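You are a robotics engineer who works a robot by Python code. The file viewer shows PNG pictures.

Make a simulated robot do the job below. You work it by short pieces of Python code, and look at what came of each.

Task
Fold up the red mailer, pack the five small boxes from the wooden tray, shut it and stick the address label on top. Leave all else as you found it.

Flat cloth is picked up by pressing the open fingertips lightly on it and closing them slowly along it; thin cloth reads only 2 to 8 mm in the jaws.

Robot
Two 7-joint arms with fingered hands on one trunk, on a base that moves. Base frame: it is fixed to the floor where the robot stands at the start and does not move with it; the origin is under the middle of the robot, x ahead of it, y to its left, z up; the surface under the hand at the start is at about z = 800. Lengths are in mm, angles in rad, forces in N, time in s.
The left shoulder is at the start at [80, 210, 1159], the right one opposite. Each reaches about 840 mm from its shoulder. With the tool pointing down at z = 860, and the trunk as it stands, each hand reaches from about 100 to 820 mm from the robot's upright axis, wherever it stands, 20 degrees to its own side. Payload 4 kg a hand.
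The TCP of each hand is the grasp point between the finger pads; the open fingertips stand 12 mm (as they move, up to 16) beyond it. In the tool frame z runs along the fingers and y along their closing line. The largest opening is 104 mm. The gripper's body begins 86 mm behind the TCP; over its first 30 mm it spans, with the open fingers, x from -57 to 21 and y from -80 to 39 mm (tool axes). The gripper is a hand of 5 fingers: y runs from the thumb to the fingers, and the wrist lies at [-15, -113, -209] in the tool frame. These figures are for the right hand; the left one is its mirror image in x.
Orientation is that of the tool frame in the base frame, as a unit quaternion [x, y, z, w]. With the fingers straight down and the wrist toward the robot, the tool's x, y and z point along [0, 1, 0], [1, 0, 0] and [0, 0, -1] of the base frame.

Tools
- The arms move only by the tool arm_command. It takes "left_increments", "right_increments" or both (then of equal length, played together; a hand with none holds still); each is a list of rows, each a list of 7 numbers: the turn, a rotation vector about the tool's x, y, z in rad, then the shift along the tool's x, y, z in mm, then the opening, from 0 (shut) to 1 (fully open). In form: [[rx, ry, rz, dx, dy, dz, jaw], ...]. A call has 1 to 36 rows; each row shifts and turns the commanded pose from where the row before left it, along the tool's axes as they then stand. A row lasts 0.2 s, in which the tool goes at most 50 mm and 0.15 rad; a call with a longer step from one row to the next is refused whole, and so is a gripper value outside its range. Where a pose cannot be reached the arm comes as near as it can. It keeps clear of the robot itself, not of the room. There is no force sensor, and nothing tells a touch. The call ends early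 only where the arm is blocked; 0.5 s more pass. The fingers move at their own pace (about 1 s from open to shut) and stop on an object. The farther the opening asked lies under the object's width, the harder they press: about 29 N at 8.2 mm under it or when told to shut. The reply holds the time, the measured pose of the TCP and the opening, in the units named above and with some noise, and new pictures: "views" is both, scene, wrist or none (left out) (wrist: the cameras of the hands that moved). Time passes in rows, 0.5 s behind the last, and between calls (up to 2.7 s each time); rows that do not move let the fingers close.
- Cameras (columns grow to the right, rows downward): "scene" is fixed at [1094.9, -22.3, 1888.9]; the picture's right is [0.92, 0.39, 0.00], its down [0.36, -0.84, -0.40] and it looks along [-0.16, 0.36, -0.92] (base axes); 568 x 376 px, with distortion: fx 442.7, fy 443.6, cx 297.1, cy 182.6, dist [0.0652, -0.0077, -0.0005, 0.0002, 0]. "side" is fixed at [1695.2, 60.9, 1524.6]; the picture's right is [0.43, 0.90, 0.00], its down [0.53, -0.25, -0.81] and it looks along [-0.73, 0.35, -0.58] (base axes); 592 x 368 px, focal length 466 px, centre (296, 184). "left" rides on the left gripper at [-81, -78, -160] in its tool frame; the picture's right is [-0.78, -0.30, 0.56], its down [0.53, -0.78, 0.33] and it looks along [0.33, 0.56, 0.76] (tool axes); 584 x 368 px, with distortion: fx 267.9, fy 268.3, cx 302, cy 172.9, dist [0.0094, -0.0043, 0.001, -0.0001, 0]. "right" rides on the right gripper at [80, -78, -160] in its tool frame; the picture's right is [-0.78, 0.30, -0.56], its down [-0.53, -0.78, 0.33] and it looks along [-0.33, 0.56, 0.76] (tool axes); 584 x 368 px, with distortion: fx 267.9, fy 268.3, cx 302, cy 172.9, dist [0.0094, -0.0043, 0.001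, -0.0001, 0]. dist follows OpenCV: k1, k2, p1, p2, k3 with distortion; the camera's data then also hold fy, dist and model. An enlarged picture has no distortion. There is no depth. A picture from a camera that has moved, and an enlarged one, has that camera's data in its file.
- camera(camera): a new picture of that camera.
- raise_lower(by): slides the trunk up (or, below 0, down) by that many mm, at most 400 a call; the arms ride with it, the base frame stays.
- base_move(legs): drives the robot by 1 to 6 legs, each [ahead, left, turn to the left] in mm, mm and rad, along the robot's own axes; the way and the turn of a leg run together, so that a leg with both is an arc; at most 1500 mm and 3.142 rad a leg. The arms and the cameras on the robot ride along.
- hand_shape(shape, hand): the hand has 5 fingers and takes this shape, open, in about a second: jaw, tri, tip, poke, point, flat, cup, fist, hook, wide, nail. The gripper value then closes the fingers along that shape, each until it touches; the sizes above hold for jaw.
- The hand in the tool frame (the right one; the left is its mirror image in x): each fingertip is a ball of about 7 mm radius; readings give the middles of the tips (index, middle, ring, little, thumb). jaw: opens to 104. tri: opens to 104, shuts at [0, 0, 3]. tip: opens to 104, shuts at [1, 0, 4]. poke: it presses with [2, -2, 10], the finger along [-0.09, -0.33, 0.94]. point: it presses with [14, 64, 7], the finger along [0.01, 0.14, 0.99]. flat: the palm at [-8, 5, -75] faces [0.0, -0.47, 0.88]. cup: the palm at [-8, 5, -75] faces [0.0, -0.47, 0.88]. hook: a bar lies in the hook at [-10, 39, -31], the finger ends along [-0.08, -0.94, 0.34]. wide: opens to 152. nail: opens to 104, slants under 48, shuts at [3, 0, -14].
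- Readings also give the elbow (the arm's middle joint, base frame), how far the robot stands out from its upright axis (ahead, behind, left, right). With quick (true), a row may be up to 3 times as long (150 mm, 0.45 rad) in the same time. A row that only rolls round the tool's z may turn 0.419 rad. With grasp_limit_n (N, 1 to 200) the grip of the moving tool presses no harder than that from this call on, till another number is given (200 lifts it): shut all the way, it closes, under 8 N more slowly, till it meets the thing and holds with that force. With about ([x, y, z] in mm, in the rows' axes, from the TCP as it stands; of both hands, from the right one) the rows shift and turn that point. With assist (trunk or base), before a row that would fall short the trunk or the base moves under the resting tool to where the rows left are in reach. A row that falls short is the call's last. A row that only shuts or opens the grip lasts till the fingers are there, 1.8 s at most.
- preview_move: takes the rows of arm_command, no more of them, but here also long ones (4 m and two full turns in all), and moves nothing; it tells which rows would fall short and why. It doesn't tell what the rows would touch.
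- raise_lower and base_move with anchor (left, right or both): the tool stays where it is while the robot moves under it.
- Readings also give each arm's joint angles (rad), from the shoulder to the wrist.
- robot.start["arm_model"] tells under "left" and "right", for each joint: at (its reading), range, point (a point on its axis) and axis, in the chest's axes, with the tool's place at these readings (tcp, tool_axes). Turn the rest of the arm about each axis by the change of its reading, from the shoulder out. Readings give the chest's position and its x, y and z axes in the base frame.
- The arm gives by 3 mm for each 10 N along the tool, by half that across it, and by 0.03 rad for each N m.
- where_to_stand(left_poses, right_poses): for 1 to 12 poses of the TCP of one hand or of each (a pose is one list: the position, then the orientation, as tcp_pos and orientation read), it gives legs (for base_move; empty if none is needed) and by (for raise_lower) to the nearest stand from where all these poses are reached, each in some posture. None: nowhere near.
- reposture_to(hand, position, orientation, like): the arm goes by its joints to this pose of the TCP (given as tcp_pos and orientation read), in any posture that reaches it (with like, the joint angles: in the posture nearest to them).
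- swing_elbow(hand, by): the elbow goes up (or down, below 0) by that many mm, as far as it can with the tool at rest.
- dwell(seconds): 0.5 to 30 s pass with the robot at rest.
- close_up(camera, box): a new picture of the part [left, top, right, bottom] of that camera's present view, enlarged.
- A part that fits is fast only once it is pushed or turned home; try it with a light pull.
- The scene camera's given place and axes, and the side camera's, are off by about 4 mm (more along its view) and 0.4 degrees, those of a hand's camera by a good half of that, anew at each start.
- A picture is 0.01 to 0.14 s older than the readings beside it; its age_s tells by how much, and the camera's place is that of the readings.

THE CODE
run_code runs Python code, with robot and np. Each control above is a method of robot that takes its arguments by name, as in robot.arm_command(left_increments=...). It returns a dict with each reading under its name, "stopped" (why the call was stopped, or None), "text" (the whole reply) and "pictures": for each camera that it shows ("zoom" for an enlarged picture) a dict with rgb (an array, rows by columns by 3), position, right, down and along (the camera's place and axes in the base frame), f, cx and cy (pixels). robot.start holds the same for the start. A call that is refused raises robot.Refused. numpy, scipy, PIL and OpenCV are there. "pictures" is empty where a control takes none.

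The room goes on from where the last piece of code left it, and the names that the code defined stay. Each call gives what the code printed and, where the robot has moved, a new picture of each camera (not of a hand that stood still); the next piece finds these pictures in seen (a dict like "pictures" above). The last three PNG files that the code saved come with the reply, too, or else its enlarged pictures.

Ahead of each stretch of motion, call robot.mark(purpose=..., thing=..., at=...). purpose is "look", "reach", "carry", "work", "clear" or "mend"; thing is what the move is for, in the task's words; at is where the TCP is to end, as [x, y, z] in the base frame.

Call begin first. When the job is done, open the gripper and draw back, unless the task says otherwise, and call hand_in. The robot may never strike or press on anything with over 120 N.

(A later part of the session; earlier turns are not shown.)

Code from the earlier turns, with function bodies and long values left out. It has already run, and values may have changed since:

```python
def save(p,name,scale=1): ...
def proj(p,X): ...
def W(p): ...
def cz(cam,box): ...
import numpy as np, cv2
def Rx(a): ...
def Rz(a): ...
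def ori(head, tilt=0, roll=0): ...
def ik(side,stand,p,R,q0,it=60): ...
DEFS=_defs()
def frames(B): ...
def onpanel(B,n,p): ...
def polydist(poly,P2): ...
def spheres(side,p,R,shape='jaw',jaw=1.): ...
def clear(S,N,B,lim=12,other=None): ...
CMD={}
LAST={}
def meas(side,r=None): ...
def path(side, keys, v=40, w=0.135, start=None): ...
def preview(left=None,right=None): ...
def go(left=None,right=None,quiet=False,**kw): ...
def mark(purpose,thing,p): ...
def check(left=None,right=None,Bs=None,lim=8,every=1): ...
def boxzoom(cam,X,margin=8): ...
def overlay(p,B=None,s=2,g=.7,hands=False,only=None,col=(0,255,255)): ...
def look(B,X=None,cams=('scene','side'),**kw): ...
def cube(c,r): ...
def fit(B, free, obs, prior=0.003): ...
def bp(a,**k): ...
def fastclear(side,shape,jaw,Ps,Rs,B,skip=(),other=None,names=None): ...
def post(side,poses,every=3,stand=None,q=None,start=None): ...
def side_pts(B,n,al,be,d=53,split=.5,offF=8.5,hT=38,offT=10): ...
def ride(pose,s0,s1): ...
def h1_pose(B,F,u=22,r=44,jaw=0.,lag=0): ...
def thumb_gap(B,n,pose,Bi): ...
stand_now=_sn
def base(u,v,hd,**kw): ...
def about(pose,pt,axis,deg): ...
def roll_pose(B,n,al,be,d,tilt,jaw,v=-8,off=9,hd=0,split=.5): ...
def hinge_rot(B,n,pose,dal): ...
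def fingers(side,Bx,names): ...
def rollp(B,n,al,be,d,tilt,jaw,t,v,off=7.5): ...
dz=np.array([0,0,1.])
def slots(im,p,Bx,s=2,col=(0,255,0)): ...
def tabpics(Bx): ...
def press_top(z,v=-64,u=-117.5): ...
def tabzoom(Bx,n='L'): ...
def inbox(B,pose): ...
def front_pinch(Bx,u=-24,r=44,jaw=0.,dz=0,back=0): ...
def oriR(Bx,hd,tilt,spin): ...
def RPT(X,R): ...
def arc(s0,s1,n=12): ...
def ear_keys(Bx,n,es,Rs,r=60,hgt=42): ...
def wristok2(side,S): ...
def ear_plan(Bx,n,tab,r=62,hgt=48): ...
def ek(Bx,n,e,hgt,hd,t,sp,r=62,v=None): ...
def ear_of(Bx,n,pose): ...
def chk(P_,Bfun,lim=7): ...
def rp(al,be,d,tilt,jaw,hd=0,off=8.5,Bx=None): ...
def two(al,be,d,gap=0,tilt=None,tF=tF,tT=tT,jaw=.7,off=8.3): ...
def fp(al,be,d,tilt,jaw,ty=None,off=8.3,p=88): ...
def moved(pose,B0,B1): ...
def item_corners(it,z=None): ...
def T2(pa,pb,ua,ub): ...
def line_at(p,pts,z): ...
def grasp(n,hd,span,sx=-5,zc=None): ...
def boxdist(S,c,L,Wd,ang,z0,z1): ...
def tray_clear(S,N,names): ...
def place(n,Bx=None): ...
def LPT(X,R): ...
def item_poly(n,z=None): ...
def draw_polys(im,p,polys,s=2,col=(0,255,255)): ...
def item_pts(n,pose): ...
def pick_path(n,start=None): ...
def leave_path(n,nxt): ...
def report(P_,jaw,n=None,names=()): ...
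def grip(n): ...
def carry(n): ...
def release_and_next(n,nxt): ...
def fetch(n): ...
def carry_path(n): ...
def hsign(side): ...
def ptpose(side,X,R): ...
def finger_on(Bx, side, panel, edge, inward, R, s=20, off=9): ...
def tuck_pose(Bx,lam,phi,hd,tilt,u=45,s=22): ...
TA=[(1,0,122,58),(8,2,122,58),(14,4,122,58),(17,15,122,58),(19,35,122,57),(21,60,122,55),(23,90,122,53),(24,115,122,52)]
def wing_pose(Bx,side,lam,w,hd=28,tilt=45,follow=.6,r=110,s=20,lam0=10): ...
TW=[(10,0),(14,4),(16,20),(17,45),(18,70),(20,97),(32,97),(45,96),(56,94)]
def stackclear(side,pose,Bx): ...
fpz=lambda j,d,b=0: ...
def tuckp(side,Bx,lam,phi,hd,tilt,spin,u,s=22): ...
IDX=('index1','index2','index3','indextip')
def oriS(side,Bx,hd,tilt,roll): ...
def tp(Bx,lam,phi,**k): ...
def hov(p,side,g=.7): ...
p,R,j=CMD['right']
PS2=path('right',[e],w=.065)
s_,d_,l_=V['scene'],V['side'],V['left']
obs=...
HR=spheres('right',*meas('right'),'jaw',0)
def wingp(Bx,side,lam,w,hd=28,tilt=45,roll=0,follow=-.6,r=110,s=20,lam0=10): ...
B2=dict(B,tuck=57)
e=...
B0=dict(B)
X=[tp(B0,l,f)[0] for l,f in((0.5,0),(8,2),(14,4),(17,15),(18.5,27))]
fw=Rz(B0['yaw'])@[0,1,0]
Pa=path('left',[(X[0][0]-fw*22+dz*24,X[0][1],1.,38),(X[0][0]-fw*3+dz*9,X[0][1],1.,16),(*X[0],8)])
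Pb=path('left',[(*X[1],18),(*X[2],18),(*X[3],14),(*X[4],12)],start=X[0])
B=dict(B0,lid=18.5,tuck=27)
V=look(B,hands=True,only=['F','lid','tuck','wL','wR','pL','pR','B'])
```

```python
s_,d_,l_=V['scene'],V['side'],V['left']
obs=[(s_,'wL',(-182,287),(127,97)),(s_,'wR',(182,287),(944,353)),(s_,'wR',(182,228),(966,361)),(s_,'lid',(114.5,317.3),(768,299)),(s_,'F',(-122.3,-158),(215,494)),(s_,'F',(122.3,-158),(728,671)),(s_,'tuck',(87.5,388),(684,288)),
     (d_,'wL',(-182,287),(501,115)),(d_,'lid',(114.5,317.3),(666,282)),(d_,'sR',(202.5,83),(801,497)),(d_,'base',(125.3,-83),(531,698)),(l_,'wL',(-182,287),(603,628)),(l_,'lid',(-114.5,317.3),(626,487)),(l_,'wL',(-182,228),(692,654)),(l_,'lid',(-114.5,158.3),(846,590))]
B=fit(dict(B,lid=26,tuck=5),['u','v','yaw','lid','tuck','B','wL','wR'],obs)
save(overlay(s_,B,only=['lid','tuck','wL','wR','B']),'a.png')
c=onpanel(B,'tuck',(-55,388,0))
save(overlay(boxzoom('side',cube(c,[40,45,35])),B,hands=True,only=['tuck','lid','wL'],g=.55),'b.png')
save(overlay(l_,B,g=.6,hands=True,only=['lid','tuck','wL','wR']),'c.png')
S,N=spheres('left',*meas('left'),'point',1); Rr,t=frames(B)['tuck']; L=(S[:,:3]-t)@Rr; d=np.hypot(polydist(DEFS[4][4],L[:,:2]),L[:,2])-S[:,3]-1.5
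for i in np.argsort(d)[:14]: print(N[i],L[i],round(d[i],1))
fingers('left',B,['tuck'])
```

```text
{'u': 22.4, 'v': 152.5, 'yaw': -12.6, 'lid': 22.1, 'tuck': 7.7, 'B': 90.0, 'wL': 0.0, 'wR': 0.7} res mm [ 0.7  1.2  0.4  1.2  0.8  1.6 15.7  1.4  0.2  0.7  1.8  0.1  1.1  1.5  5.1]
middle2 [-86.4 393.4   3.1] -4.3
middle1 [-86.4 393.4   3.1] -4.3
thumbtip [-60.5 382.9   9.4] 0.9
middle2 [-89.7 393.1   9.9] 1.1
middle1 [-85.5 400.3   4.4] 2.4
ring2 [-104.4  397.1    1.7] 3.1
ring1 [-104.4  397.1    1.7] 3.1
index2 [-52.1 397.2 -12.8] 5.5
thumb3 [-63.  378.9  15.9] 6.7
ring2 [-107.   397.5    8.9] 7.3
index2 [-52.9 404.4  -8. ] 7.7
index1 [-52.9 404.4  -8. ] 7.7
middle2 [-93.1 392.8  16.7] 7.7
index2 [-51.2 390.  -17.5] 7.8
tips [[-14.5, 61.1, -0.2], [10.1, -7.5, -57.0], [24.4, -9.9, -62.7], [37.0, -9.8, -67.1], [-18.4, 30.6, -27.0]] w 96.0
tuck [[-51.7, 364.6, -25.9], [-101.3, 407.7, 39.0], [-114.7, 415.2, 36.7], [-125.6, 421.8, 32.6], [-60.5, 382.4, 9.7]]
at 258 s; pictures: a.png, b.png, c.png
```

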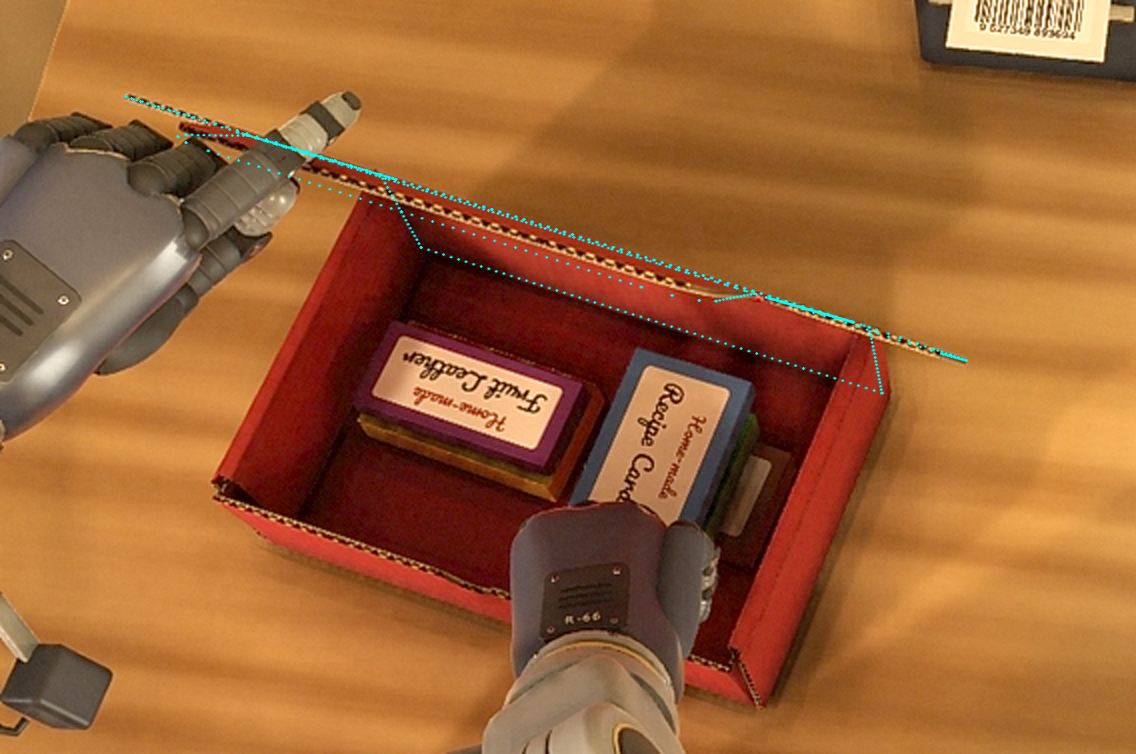

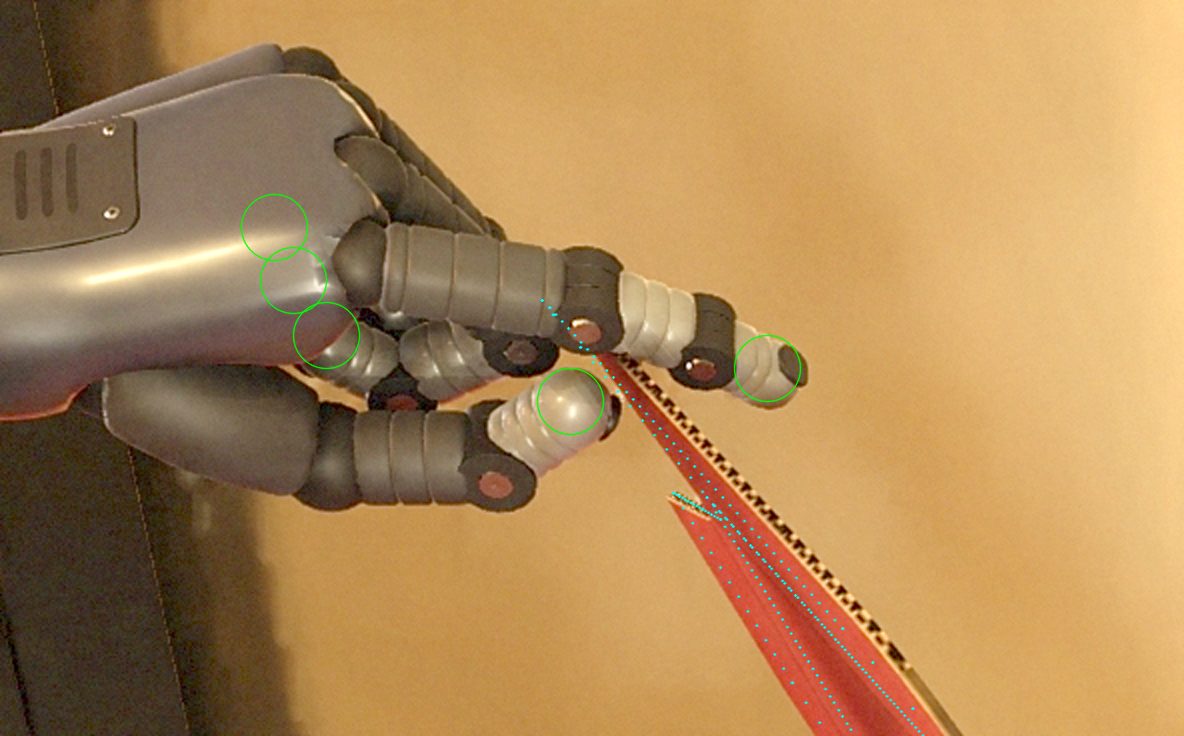

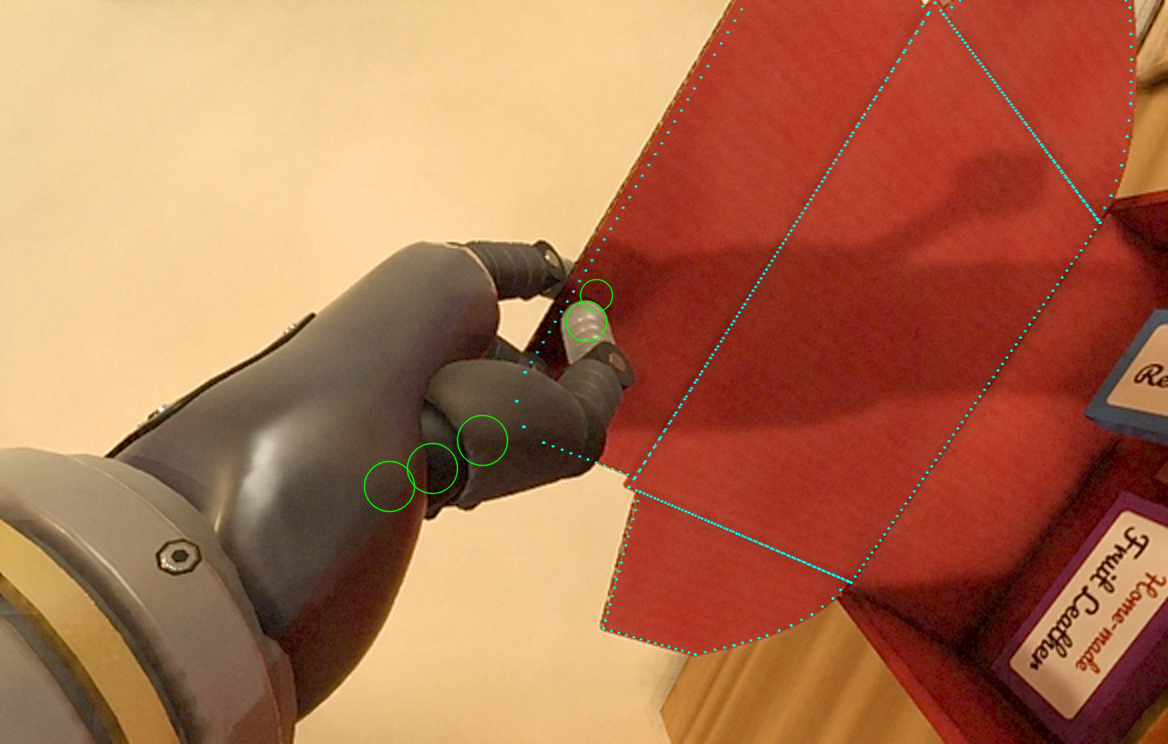

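```python
obs2=[o for o in obs if o[1]!='tuck']
B=fit(dict(B,tuck=4),['u','v','yaw','lid','B'],obs2)
for ph in(2,3,4,5):
    Bi=dict(B,tuck=ph); print(ph,[((proj(p_,W(onpanel(Bi,'tuck',(u_,388,0))))[0]+.5)*2-.5).round().tolist() for p_,u_ in((s_,-20),(s_,40),(l_,-40),(l_,0))])
B['tuck']=3.5
pm,Rm=meas('left'); T=pm+Rm@np.array(LAST['left_fingertips'][0]); f=Rm@[-.01,.14,.99]; E=onpanel(B,'tuck',(-52,388,0))
print('f',f,'s',(T-E)@f,'off',np.linalg.norm(np.cross(T-E,f)),'tip',T,'E',E)
HR=spheres('right',*meas('right'),'jaw',0)
def evalA(TB,show=True):
    out=[]
    for lam,phi,tilt,roll,hd,s in TB:
        x,Bi=tuckp('left',B,lam,phi,hd,tilt,roll,-52,s); out.append(x)
        S,N=spheres('left',x[0],x[1],'point',1); keep=[i for i,n in enumerate(N) if n not in IDX]
        if show: print((lam,phi),x[0],(x[1]@[-.01,.14,.99]).round(2).tolist(),clear(S[keep],[N[i] for i in keep],Bi,16,HR))
    return out
TB=[(22,3.5,42,22,17,35),(22,3.5,55,25,17,28),(22,3.5,68,28,17,23),(22,3.5,80,30,17,20),(19.5,20,80,30,17,20),(18,40,77,30,17,20),(18,65,70,28,17,20),(19,90,60,25,17,20),(20,115,50,22,17,20)]
XB=evalA(TB); P=path('left',XB[1:]); post('left',P); preview(P)
```

```text
{'u': 22.1, 'v': 152.7, 'yaw': -12.7, 'lid': 22.0, 'B': 90.1} res mm [0.9 1.4 0.5 1.4 0.5 1.7 1.5 0.3 0.6 1.6 0.2 1.  1.3 4.9]
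2 [[377.0, 183.0], [526.0, 230.0], [586.0, 253.0], [645.0, 154.0]]
3 [[376.0, 187.0], [525.0, 233.0], [587.0, 253.0], [647.0, 154.0]]
4 [[375.0, 190.0], [524.0, 237.0], [589.0, 254.0], [648.0, 154.0]]
5 [[374.0, 193.0], [523.0, 240.0], [590.0, 255.0], [650.0, 154.0]]
f [ 0.2  0.8 -0.6] s 29.5809498712429 off 9.598720088301398 tip [-23.6 183.8 279.7] E [-30.6 155.1 289.6]
(22, 3.5) [-72.6 160.8 240.2] [0.18, 0.78, -0.6] {'tuck': (-0.4, 'middle1')}
(22, 3.5) [-70.9 168.7 243.4] [0.28, 0.86, -0.41] {'tuck': (0.6, 'middle1')}
(22, 3.5) [-68.5 177.4 246.4] [0.39, 0.89, -0.22] {'tuck': (0.7, 'middle1')}
(22, 3.5) [-64.5 185.7 249.3] [0.49, 0.87, -0.03] {'tuck': (-0.5, 'middle1')}
(19.5, 20) [-66.3 177.9 242.5] [0.49, 0.87, -0.03] {'tuck': (0.1, 'middle1')}
(18, 40) [-70.5 164.7 226.3] [0.46, 0.88, -0.08] {'tuck': (1.0, 'middle1')}
(18, 65) [-75.1 147.5 197.1] [0.41, 0.89, -0.19] {'tuck': (3.1, 'middle1')}
(19, 90) [-78.6 132.7 175.1] [0.33, 0.88, -0.34] {'tuck': (13.2, 'thumbtip')}
(20, 115) [-78.9 128.5 156.8] [0.26, 0.83, -0.49] {}
  left 0 [0.29, 0.48, -0.04, 1.81, 0.93, -1.04, -1.04] elbow [-130. -245.   83.] wrist [-182.  -40.  297.] err 0.0
  left 3 [0.29, 0.43, 0.03, 1.57, 1.59, -0.95, -1.74] elbow [-125. -258.   77.] wrist [-211.   -9.  221.] err 0.0
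  left 6 [0.31, 0.29, 0.07, 1.59, 1.69, -1.01, -1.9] elbow [-113. -298.   64.] wrist [-219.  -38.  173.] err 0.0
  left 9 [0.31, 0.19, 0.02, 1.82, 1.14, -0.94, -1.35] elbow [-106. -324.   59.] wrist [-191.  -76.  207.] err 0.0
10 rows: every row is in reach
at 258 s; pictures: scene, side
```

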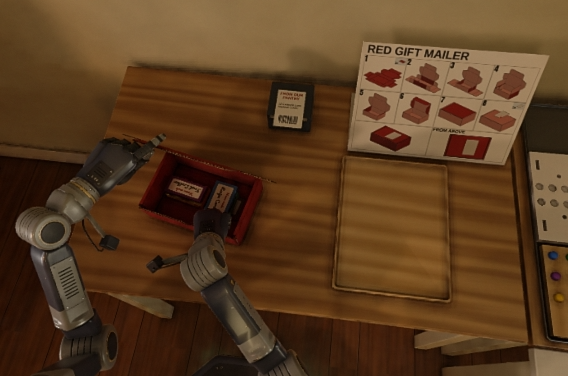

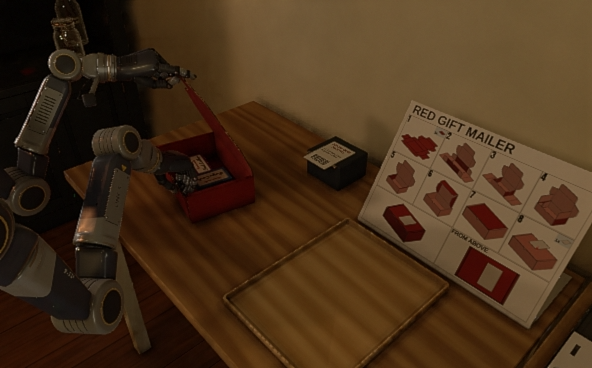

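```python
TB=[(22,3.7,55,25,16,26),(22,3.7,68,27,15,22),(22,3.7,80,28,14,20),(19.5,20,80,28,14,20),(18,42,77,28,14,20),(18,65,70,27,15,20),(19,90,60,25,16,20),(20,115,50,22,17,20)]
XB=evalA(TB); P=path('left',XB[:3]+[(*XB[3],6),(*XB[4],10)],w=.12); print(len(P))
B0=dict(B)
mark('work','red mailer tuck flap',P[-1][0]); go(P)
B=dict(B0,lid=18,tuck=42)
V=look(B,hands=True,only=['F','lid','tuck','wL','wR','pL','pR','B'])
V['left']=cz('left',[0,0,583,367]); save(overlay(V['left'],B,g=.6,hands=True,only=['lid','tuck','wL','wR']),'c.png')
fingers('left',B,['tuck'])
```

```text
(22, 3.7) [-71.6 166.1 244.1] [0.27, 0.87, -0.41] {'tuck': (2.6, 'middle1')}
(22, 3.7) [-68.7 174.5 245.8] [0.36, 0.91, -0.22] {'tuck': (3.1, 'middle1')}
(22, 3.7) [-64.5 182.9 247.7] [0.44, 0.9, -0.03] {'tuck': (2.1, 'middle1')}
(19.5, 20) [-66.2 175.3 241. ] [0.44, 0.9, -0.03] {'tuck': (2.6, 'middle1')}
(18, 42) [-70.5 160.7 222.7] [0.42, 0.9, -0.08] {'tuck': (3.4, 'middle1')}
(18, 65) [-75.  145.8 196.4] [0.38, 0.91, -0.19] {'tuck': (4.4, 'middle1')}
(19, 90) [-78.7 132.  175.1] [0.31, 0.89, -0.34] {'tuck': (13.4, 'thumbtip')}
(20, 115) [-78.9 128.5 156.8] [0.26, 0.83, -0.49] {}
10
left at [-71.2 157.6 228.7] off [-0.7 -3.1  6. ] rot 0.02 w 0.0 q [0.28, 0.32, 0.09, 1.56, 1.8, -0.98, -1.96] elbow [-109.6 -287.7   67.8]
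right at [63.  49.9 61.2] off [ 1.  -2.   2.6] rot 0.011 w 3.1 q [-0.43, 0.48, -0.28, 1.66, -0.18, -1.46, 0.43] elbow [ 284.9 -248.3   83.9]
clock 260.2 stand [ 114.2 -438.6   90.1   -1.7]
tips [[-13.6, 68.7, -3.1], [10.1, -7.5, -57.0], [24.4, -9.9, -62.7], [37.0, -9.8, -67.1], [-18.4, 30.6, -27.0]] w 0.0
tuck [[-47.6, 384.4, -22.7], [-112.7, 409.1, 43.8], [-127.0, 414.2, 40.4], [-138.5, 418.9, 35.4], [-65.3, 393.2, 17.9]]
at 260 s; pictures: scene, left, side, a.png, b.png, c.png
```

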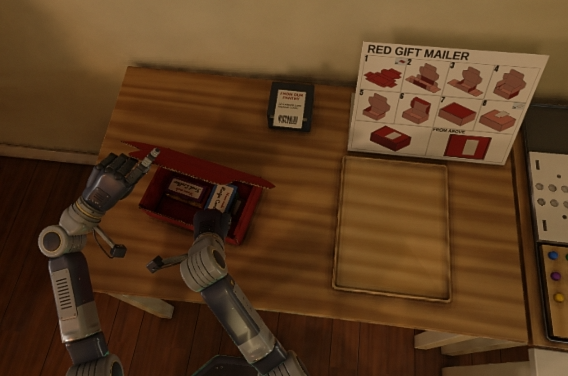

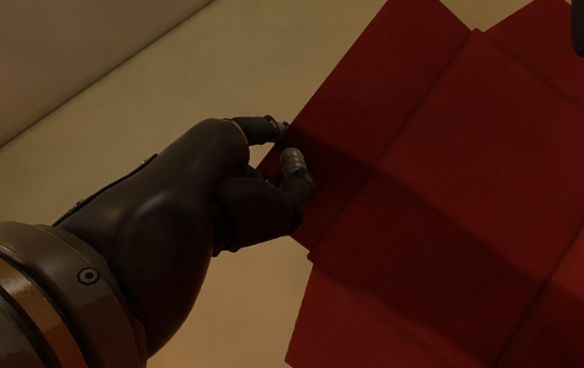

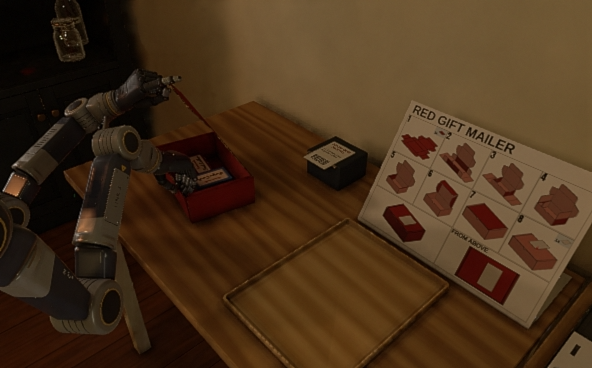

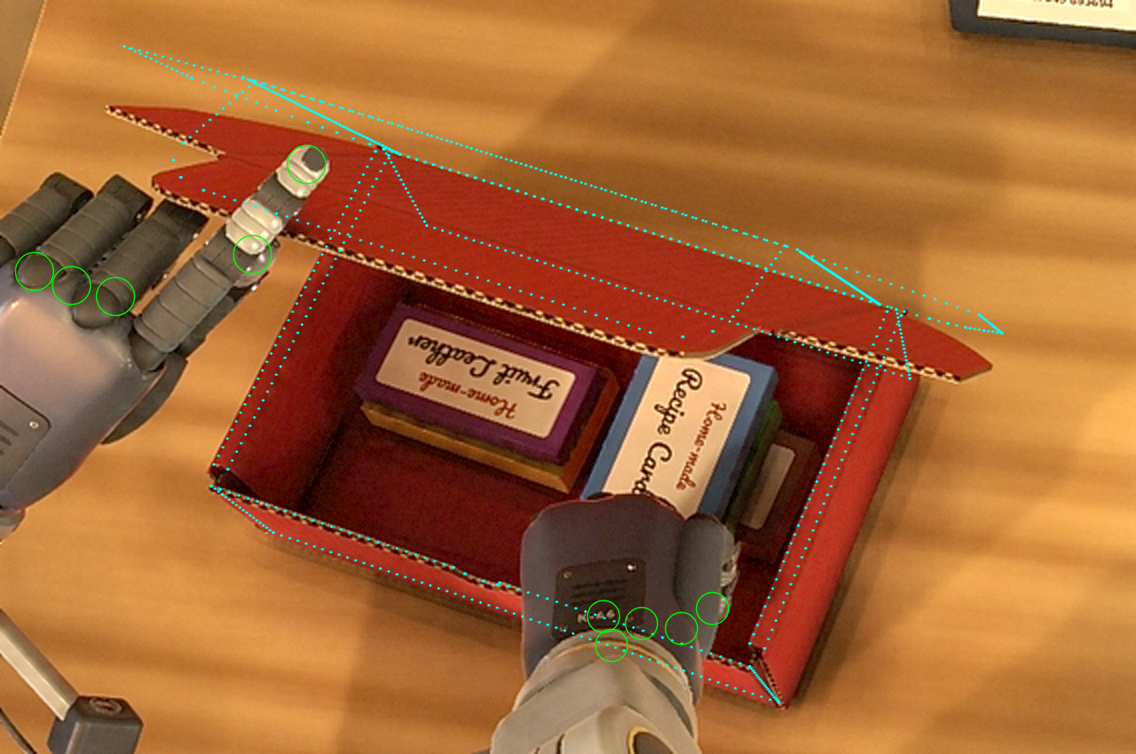

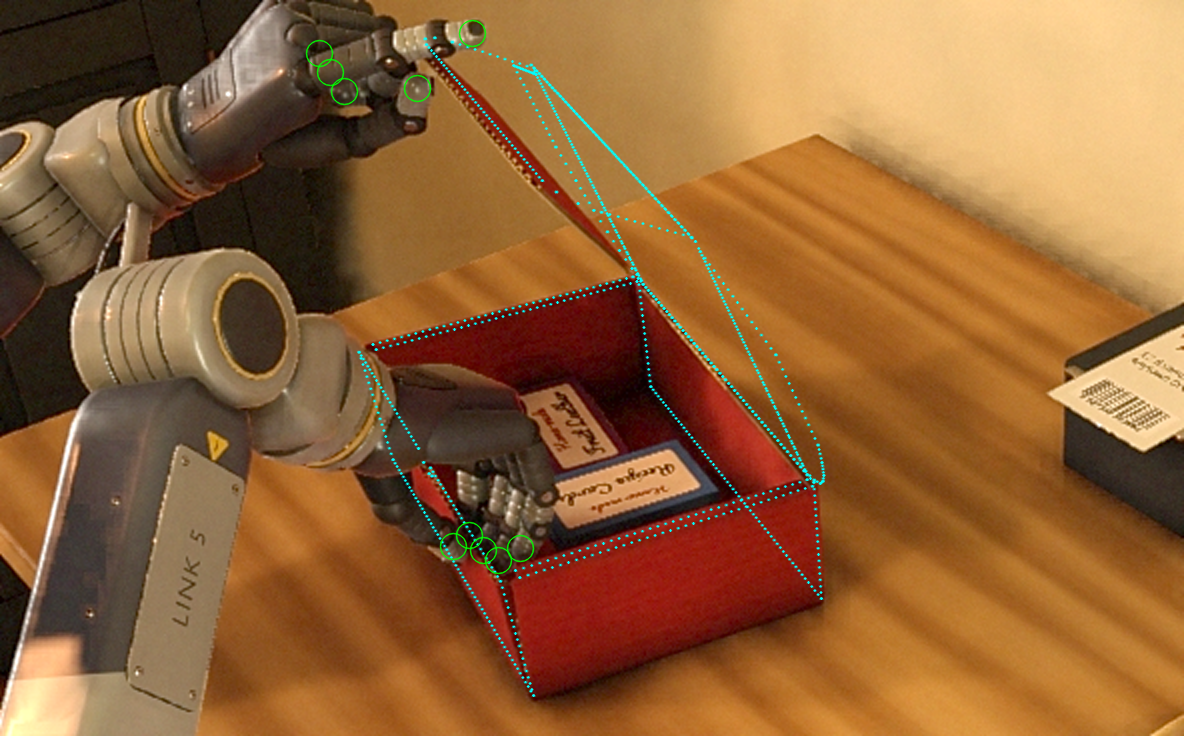

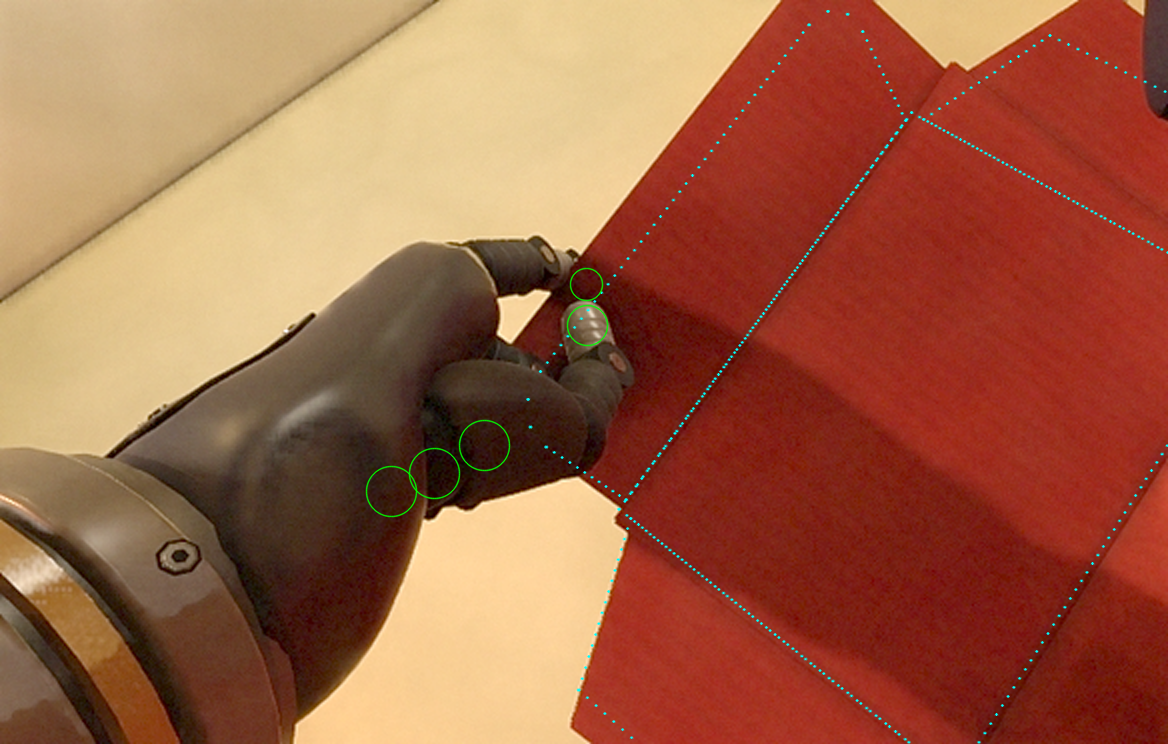

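```python
s_,d_,l_=V['scene'],V['side'],V['left']
obs=[(s_,'wL',(-182,287),(107,109)),(s_,'wR',(182,287),(958,380)),(s_,'wR',(182,228),(990,368)),(s_,'lid',(114.5,317.3),(762,331)),(s_,'lid',(-114.5,317.3),(217,152)),(s_,'F',(-122.3,-158),(211,486)),(s_,'F',(122.3,-158),(750,667)),
     (d_,'base',(125.3,-83),(534,696)),(d_,'base',(125.3,83),(822,598)),(l_,'wL',(-182,287),(571,724)),(l_,'lid',(-114.5,317.3),(616,517)),(l_,'lid',(114.5,317.3),(950,63))]
B=fit(dict(B,lid=32,tuck=3),['u','v','yaw','lid','B','wL','wR'],obs)
for ph in(-3,0,3,6):
    Bi=dict(B,tuck=ph); print(ph,[((proj(p_,W(onpanel(Bi,'tuck',(u_,388,0))))[0]+.5)*2-.5).round().tolist() for p_,u_ in((s_,-20),(s_,40),(s_,80),(l_,-40),(l_,0))])
B['tuck']=3
save(overlay(s_,B,only=['lid','tuck','wL','wR','B']),'a.png')
c=onpanel(B,'tuck',(0,330,0))
pz=boxzoom('side',cube(c,[110,45,45])); save(overlay(pz,B,hands=True,only=['tuck','lid'],g=.55),'b.png')
save(overlay(l_,B,g=.6,hands=True,only=['lid','tuck','wL','wR']),'c.png')
fingers('left',B,['tuck'])
```

```text
{'u': 22.1, 'v': 152.9, 'yaw': -12.9, 'lid': 25.8, 'B': 92.7, 'wL': 0.6, 'wR': -0.2} res mm [1.5 0.3 0.2 3.1 1.1 0.8 0.8 2.2 2.5 0.4 1.  1. ]
-3 [[361.0, 219.0], [517.0, 269.0], [622.0, 303.0], [586.0, 256.0], [646.0, 179.0]]
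0 [[358.0, 229.0], [514.0, 279.0], [619.0, 313.0], [586.0, 253.0], [647.0, 175.0]]
3 [[355.0, 239.0], [511.0, 290.0], [616.0, 324.0], [586.0, 251.0], [649.0, 171.0]]
6 [[353.0, 249.0], [509.0, 300.0], [614.0, 334.0], [587.0, 248.0], [650.0, 167.0]]
tips [[-13.6, 68.7, -3.1], [10.1, -7.5, -57.0], [24.4, -9.9, -62.7], [37.0, -9.8, -67.1], [-18.4, 30.6, -27.0]] w 0.0
tuck [[-47.5, 381.4, -19.0], [-112.4, 371.4, 51.4], [-126.7, 377.5, 50.9], [-138.1, 384.1, 48.8], [-65.1, 369.7, 21.0]]
at 260 s; pictures: a.png, b.png, c.png
```

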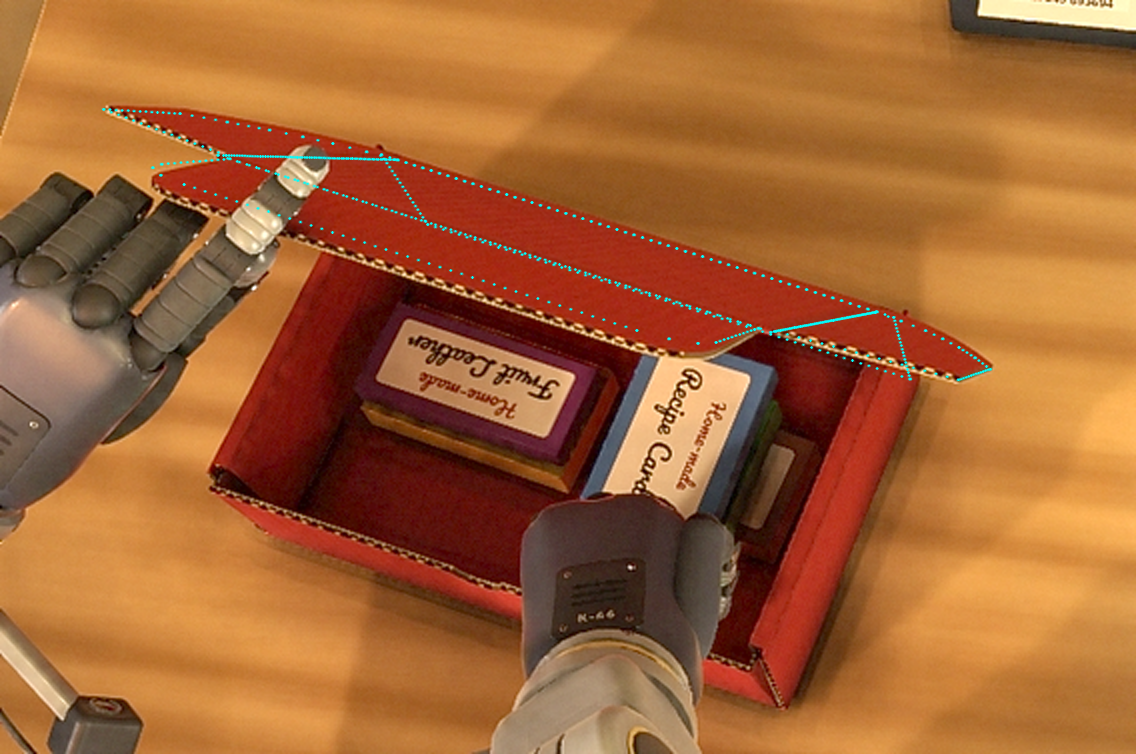

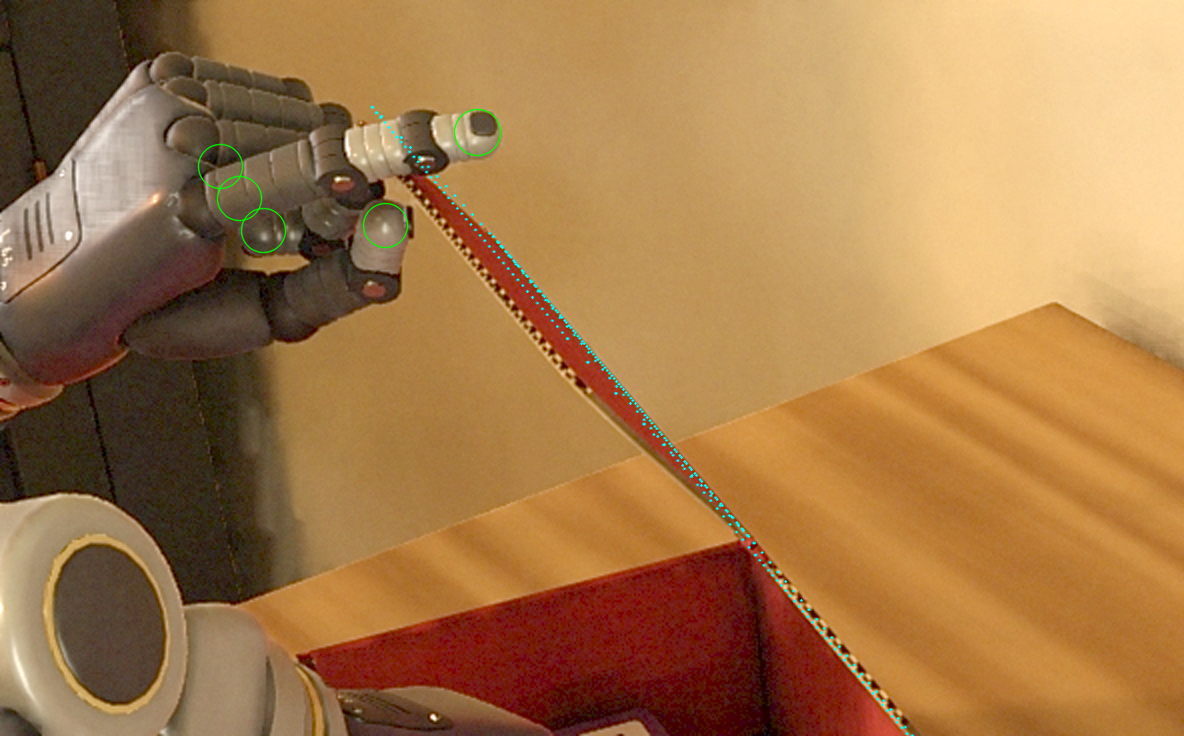

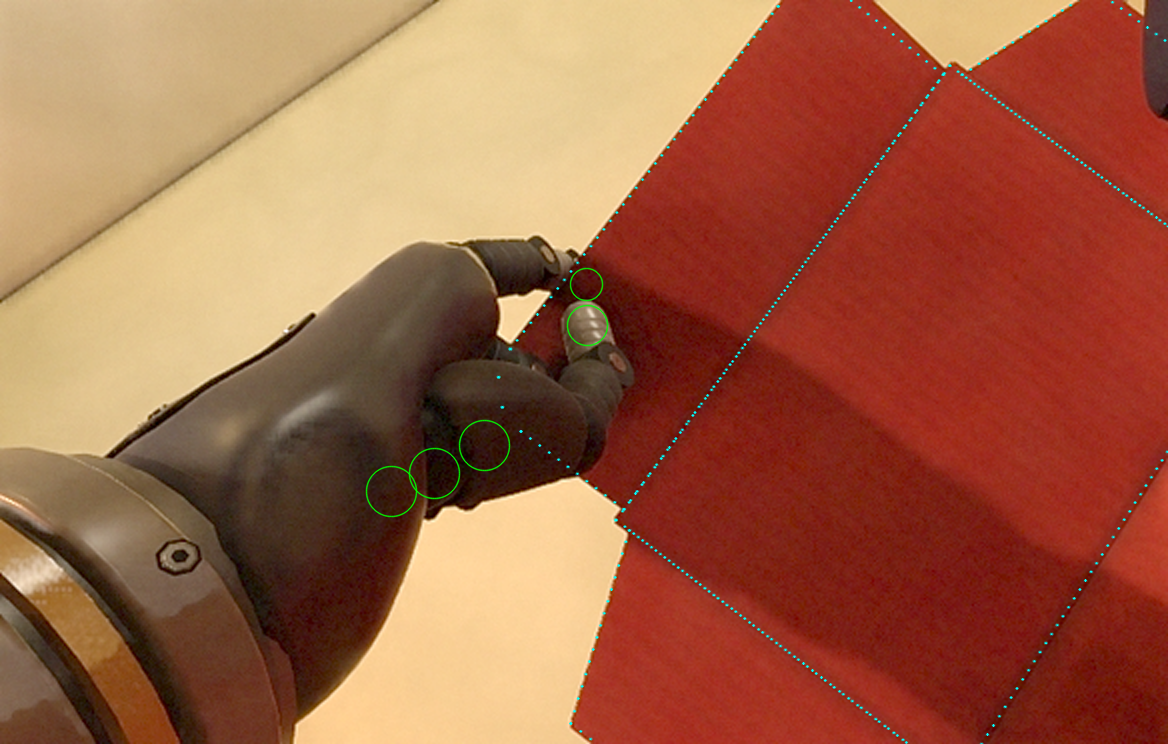

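```python
B=dict(B0,B=90.3)
TB=[(15.5,50,77,28,14,20),(14,58,76,28,14,20),(14,75,69,27,15,20),(16,95,59,25,16,20),(18,119,50,22,17,20)]
XB=evalA(TB); P=path('left',[(*XB[0],5),(*XB[1],6),(*XB[2],12)],w=.12); print(len(P))
mark('work','red mailer tuck flap',P[-1][0]); go(P)
B=dict(B,lid=15,tuck=68)
V=look(B,hands=True,only=['F','lid','tuck','wL','wR','pL','pR','B'])
V['left']=cz('left',[0,0,583,367]); save(overlay(V['left'],B,g=.6,hands=True,only=['lid','tuck','wL','wR']),'c.png')
fingers('left',B,['tuck'])
```

```text
(15.5, 50) [-70.  163.3 218.3] [0.42, 0.9, -0.08] {'tuck': (3.5, 'middle1')}
(14, 58) [-70.2 163.6 211.8] [0.41, 0.91, -0.1] {'tuck': (3.7, 'middle1')}
(14, 75) [-73.6 153.1 194.2] [0.37, 0.91, -0.2] {'tuck': (5.0, 'middle1')}
(16, 95) [-77.5 138.4 176. ] [0.31, 0.88, -0.36] {'tuck': (14.3, 'thumbtip')}
(18, 119) [-77.6 134.  156.8] [0.26, 0.83, -0.49] {}
4
left at [-72.4 151.3 195.5] off [ 1.2 -1.8  1.3] rot 0.021 w 96.0 q [0.29, 0.26, 0.07, 1.62, 1.66, -0.94, -1.86] elbow [-105.3 -306.    65.6]
right at [62.9 50.  61.1] off [ 0.9 -1.8  2.5] rot 0.01 w 3.1 q [-0.44, 0.49, -0.28, 1.66, -0.19, -1.46, 0.43] elbow [ 282.8 -247.1   86.3]
clock 261.5 stand [ 114.2 -438.5   90.1   -2.6]
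tips [[-13.7, 59.5, 1.3], [9.4, -8.0, -58.7], [24.4, -9.9, -62.7], [37.0, -9.8, -67.1], [-18.4, 30.6, -27.0]] w 96.0
tuck [[-50.8, 367.5, -1.5], [-109.6, 430.3, 34.4], [-123.9, 431.8, 28.2], [-135.2, 433.9, 21.4], [-63.6, 399.5, 20.2]]
at 261 s; pictures: scene, left, side, a.png, b.png, c.png
```

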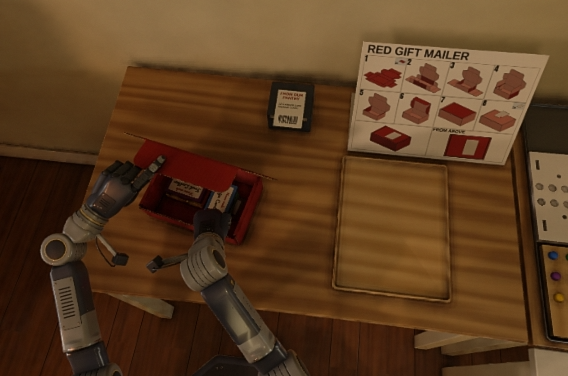

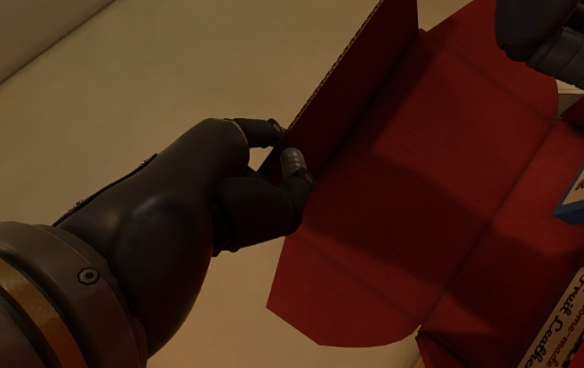

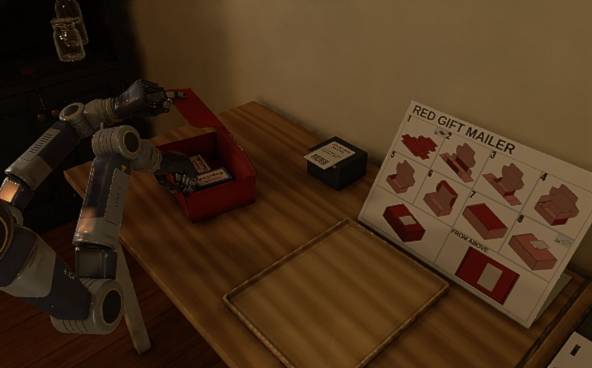

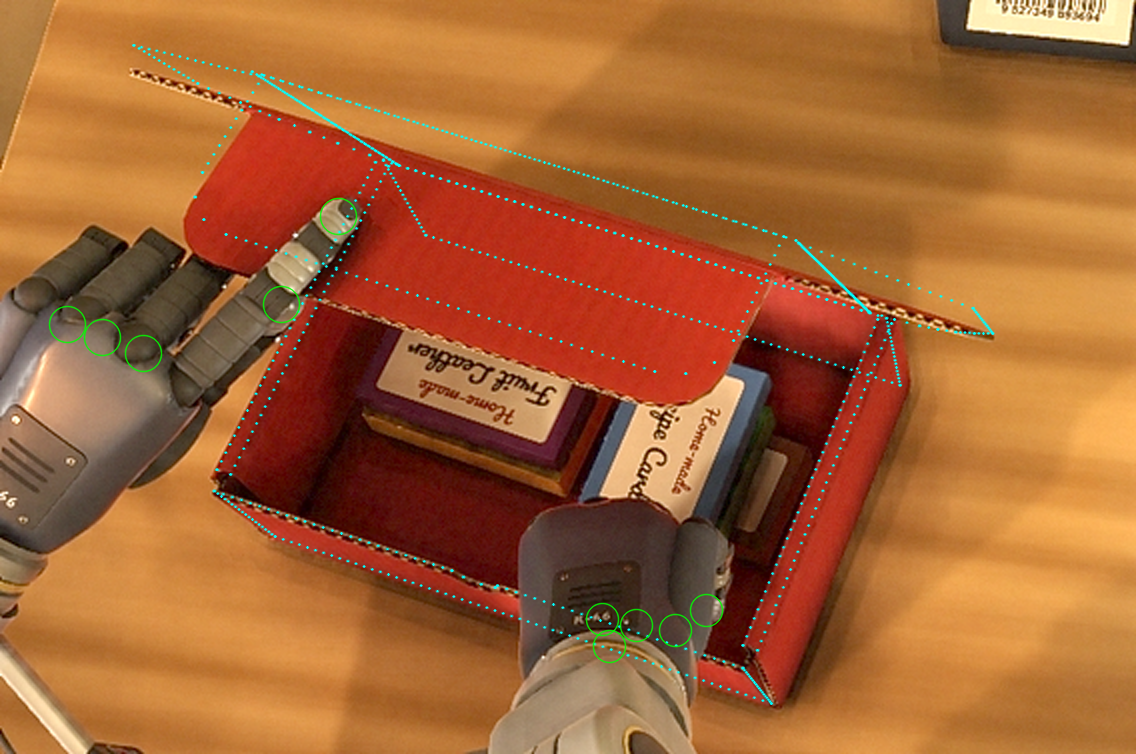

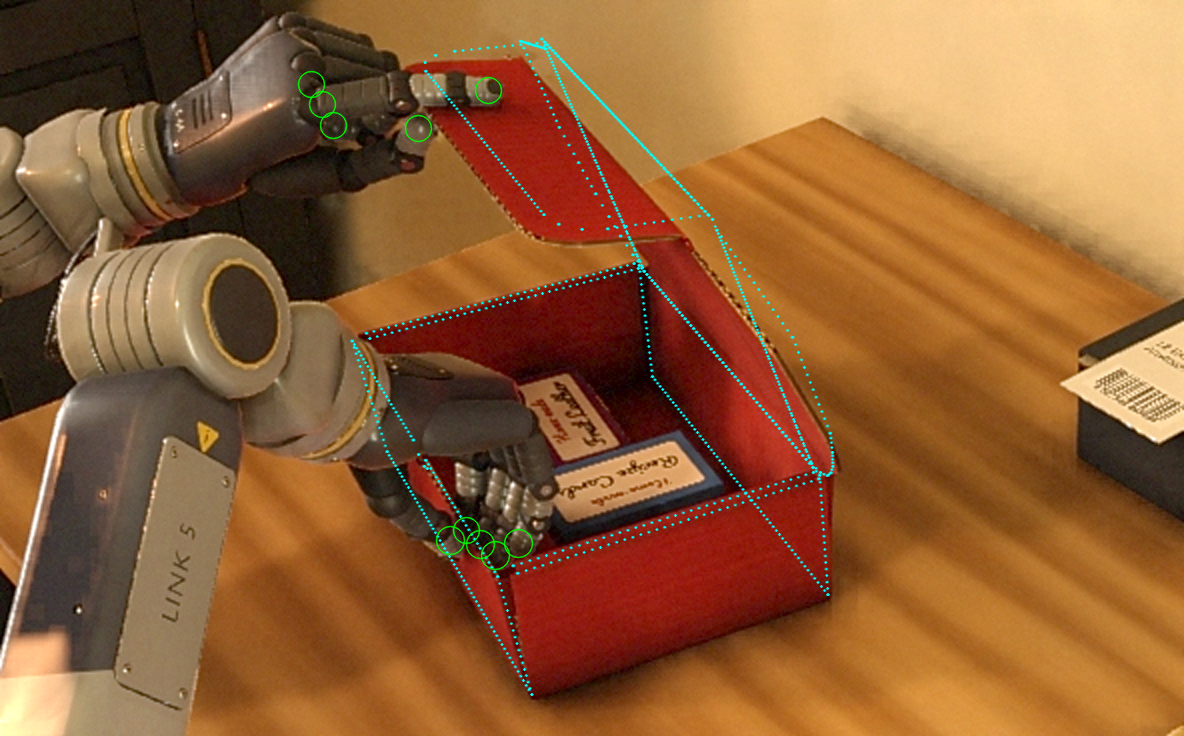

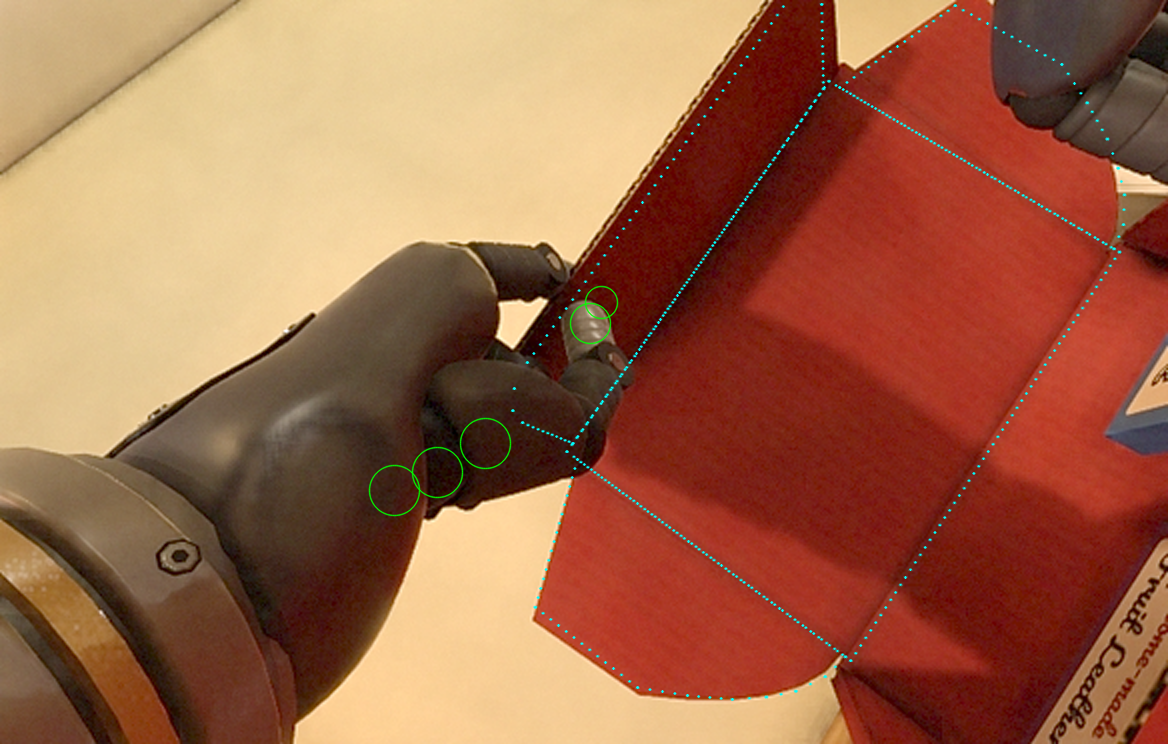

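```python
s_,d_,l_=V['scene'],V['side'],V['left']
obs=[(s_,'wL',(-182,287),(131,72)),(s_,'wR',(182,287),(969,333)),(s_,'wR',(182,228),(994,337)),(s_,'lid',(114.5,317.3),(782,280)),(s_,'lid',(-114.5,317.3),(243,105)),(s_,'F',(-122.3,-158),(214,490)),(s_,'F',(122.3,-158),(746,667)),
     (d_,'base',(125.3,-83),(532,696)),(d_,'base',(125.3,83),(829,595)),(d_,'lid',(114.5,317.3),(686,240)),(d_,'lid',(-114.5,317.3),(520,57)),(l_,'wL',(-182,287),(534,619)),(l_,'lid',(114.5,317.3),(840,62)),(l_,'lid',(-114.5,158.3),(838,664))]
B=fit(dict(B,lid=22,tuck=66),['u','v','yaw','lid','B','wL','wR'],obs)
for ph in(55,60,65,70):
    Bi=dict(B,tuck=ph); print(ph,[((proj(p_,W(onpanel(Bi,'tuck',(u_,388,0))))[0]+.5)*2-.5).round().tolist() for p_,u_ in((s_,-20),(s_,40),(s_,80),(d_,80),(l_,0),(l_,60))])
B['tuck']=64
save(overlay(s_,B,only=['lid','tuck','wL','wR','B']),'a.png')
c=onpanel(B,'tuck',(-55,375,0))
pz=boxzoom('side',cube(c,[45,50,35])); save(overlay(pz,B,hands=True,only=['tuck'],g=.55),'b.png')
save(overlay(l_,B,g=.6,hands=True,only=['lid','tuck','wL','wR']),'c.png')
fingers('left',B,['tuck'])
S,N=spheres('left',*meas('left'),'point',1); Rr,t=frames(B)['tuck']; L=(S[:,:3]-t)@Rr; d=np.hypot(polydist(DEFS[4][4],L[:,:2]),L[:,2])-S[:,3]-1.5
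for i in np.argsort(d)[:12]: print(N[i],L[i],round(d[i],1))
```

```text
{'u': 22.3, 'v': 153.0, 'yaw': -12.7, 'lid': 26.0, 'B': 86.5, 'wL': 0.1, 'wR': -1.1} res mm [1.6 1.3 0.9 1.2 1.2 0.3 1.4 1.4 2.5 0.6 1.1 0.5 2.4 6. ]
55 [[374.0, 314.0], [522.0, 362.0], [622.0, 394.0], [511.0, 213.0], [654.0, 156.0], [747.0, 27.0]]
60 [[377.0, 323.0], [524.0, 371.0], [624.0, 403.0], [511.0, 226.0], [667.0, 161.0], [762.0, 29.0]]
65 [[381.0, 331.0], [527.0, 379.0], [626.0, 411.0], [512.0, 238.0], [681.0, 167.0], [777.0, 33.0]]
70 [[385.0, 338.0], [531.0, 385.0], [629.0, 417.0], [514.0, 250.0], [695.0, 174.0], [792.0, 38.0]]
tips [[-13.7, 59.5, 1.3], [9.4, -8.0, -58.7], [24.4, -9.9, -62.7], [37.0, -9.8, -67.1], [-18.4, 30.6, -27.0]] w 96.0
tuck [[-50.9, 354.3, -11.7], [-109.6, 419.1, 20.5], [-123.9, 420.3, 14.3], [-135.2, 422.0, 7.4], [-63.6, 387.5, 8.1]]
middle2 [-90.1 389.2  -3.2] -6.8
middle1 [-90.1 389.2  -3.2] -6.8
middle2 [-93.9 391.9   2.8] -4.1
thumbtip [-63.7 387.8   7.6] -0.9
middle1 [-90.3 395.9  -5.6] -0.6
ring2 [-108.3  388.8   -6.2] 1.0
ring1 [-108.3  388.8   -6.2] 1.0
middle2 [-97.7 394.6   8.7] 2.6
ring2 [-111.6  392.3   -0.3] 4.1
middle1 [-90.5 402.5  -8.1] 6.1
thumb3 [-66.1 387.3  15.3] 6.1
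ring1 [-109.   396.    -9.5] 7.2
at 261 s; pictures: a.png, b.png, c.png
```

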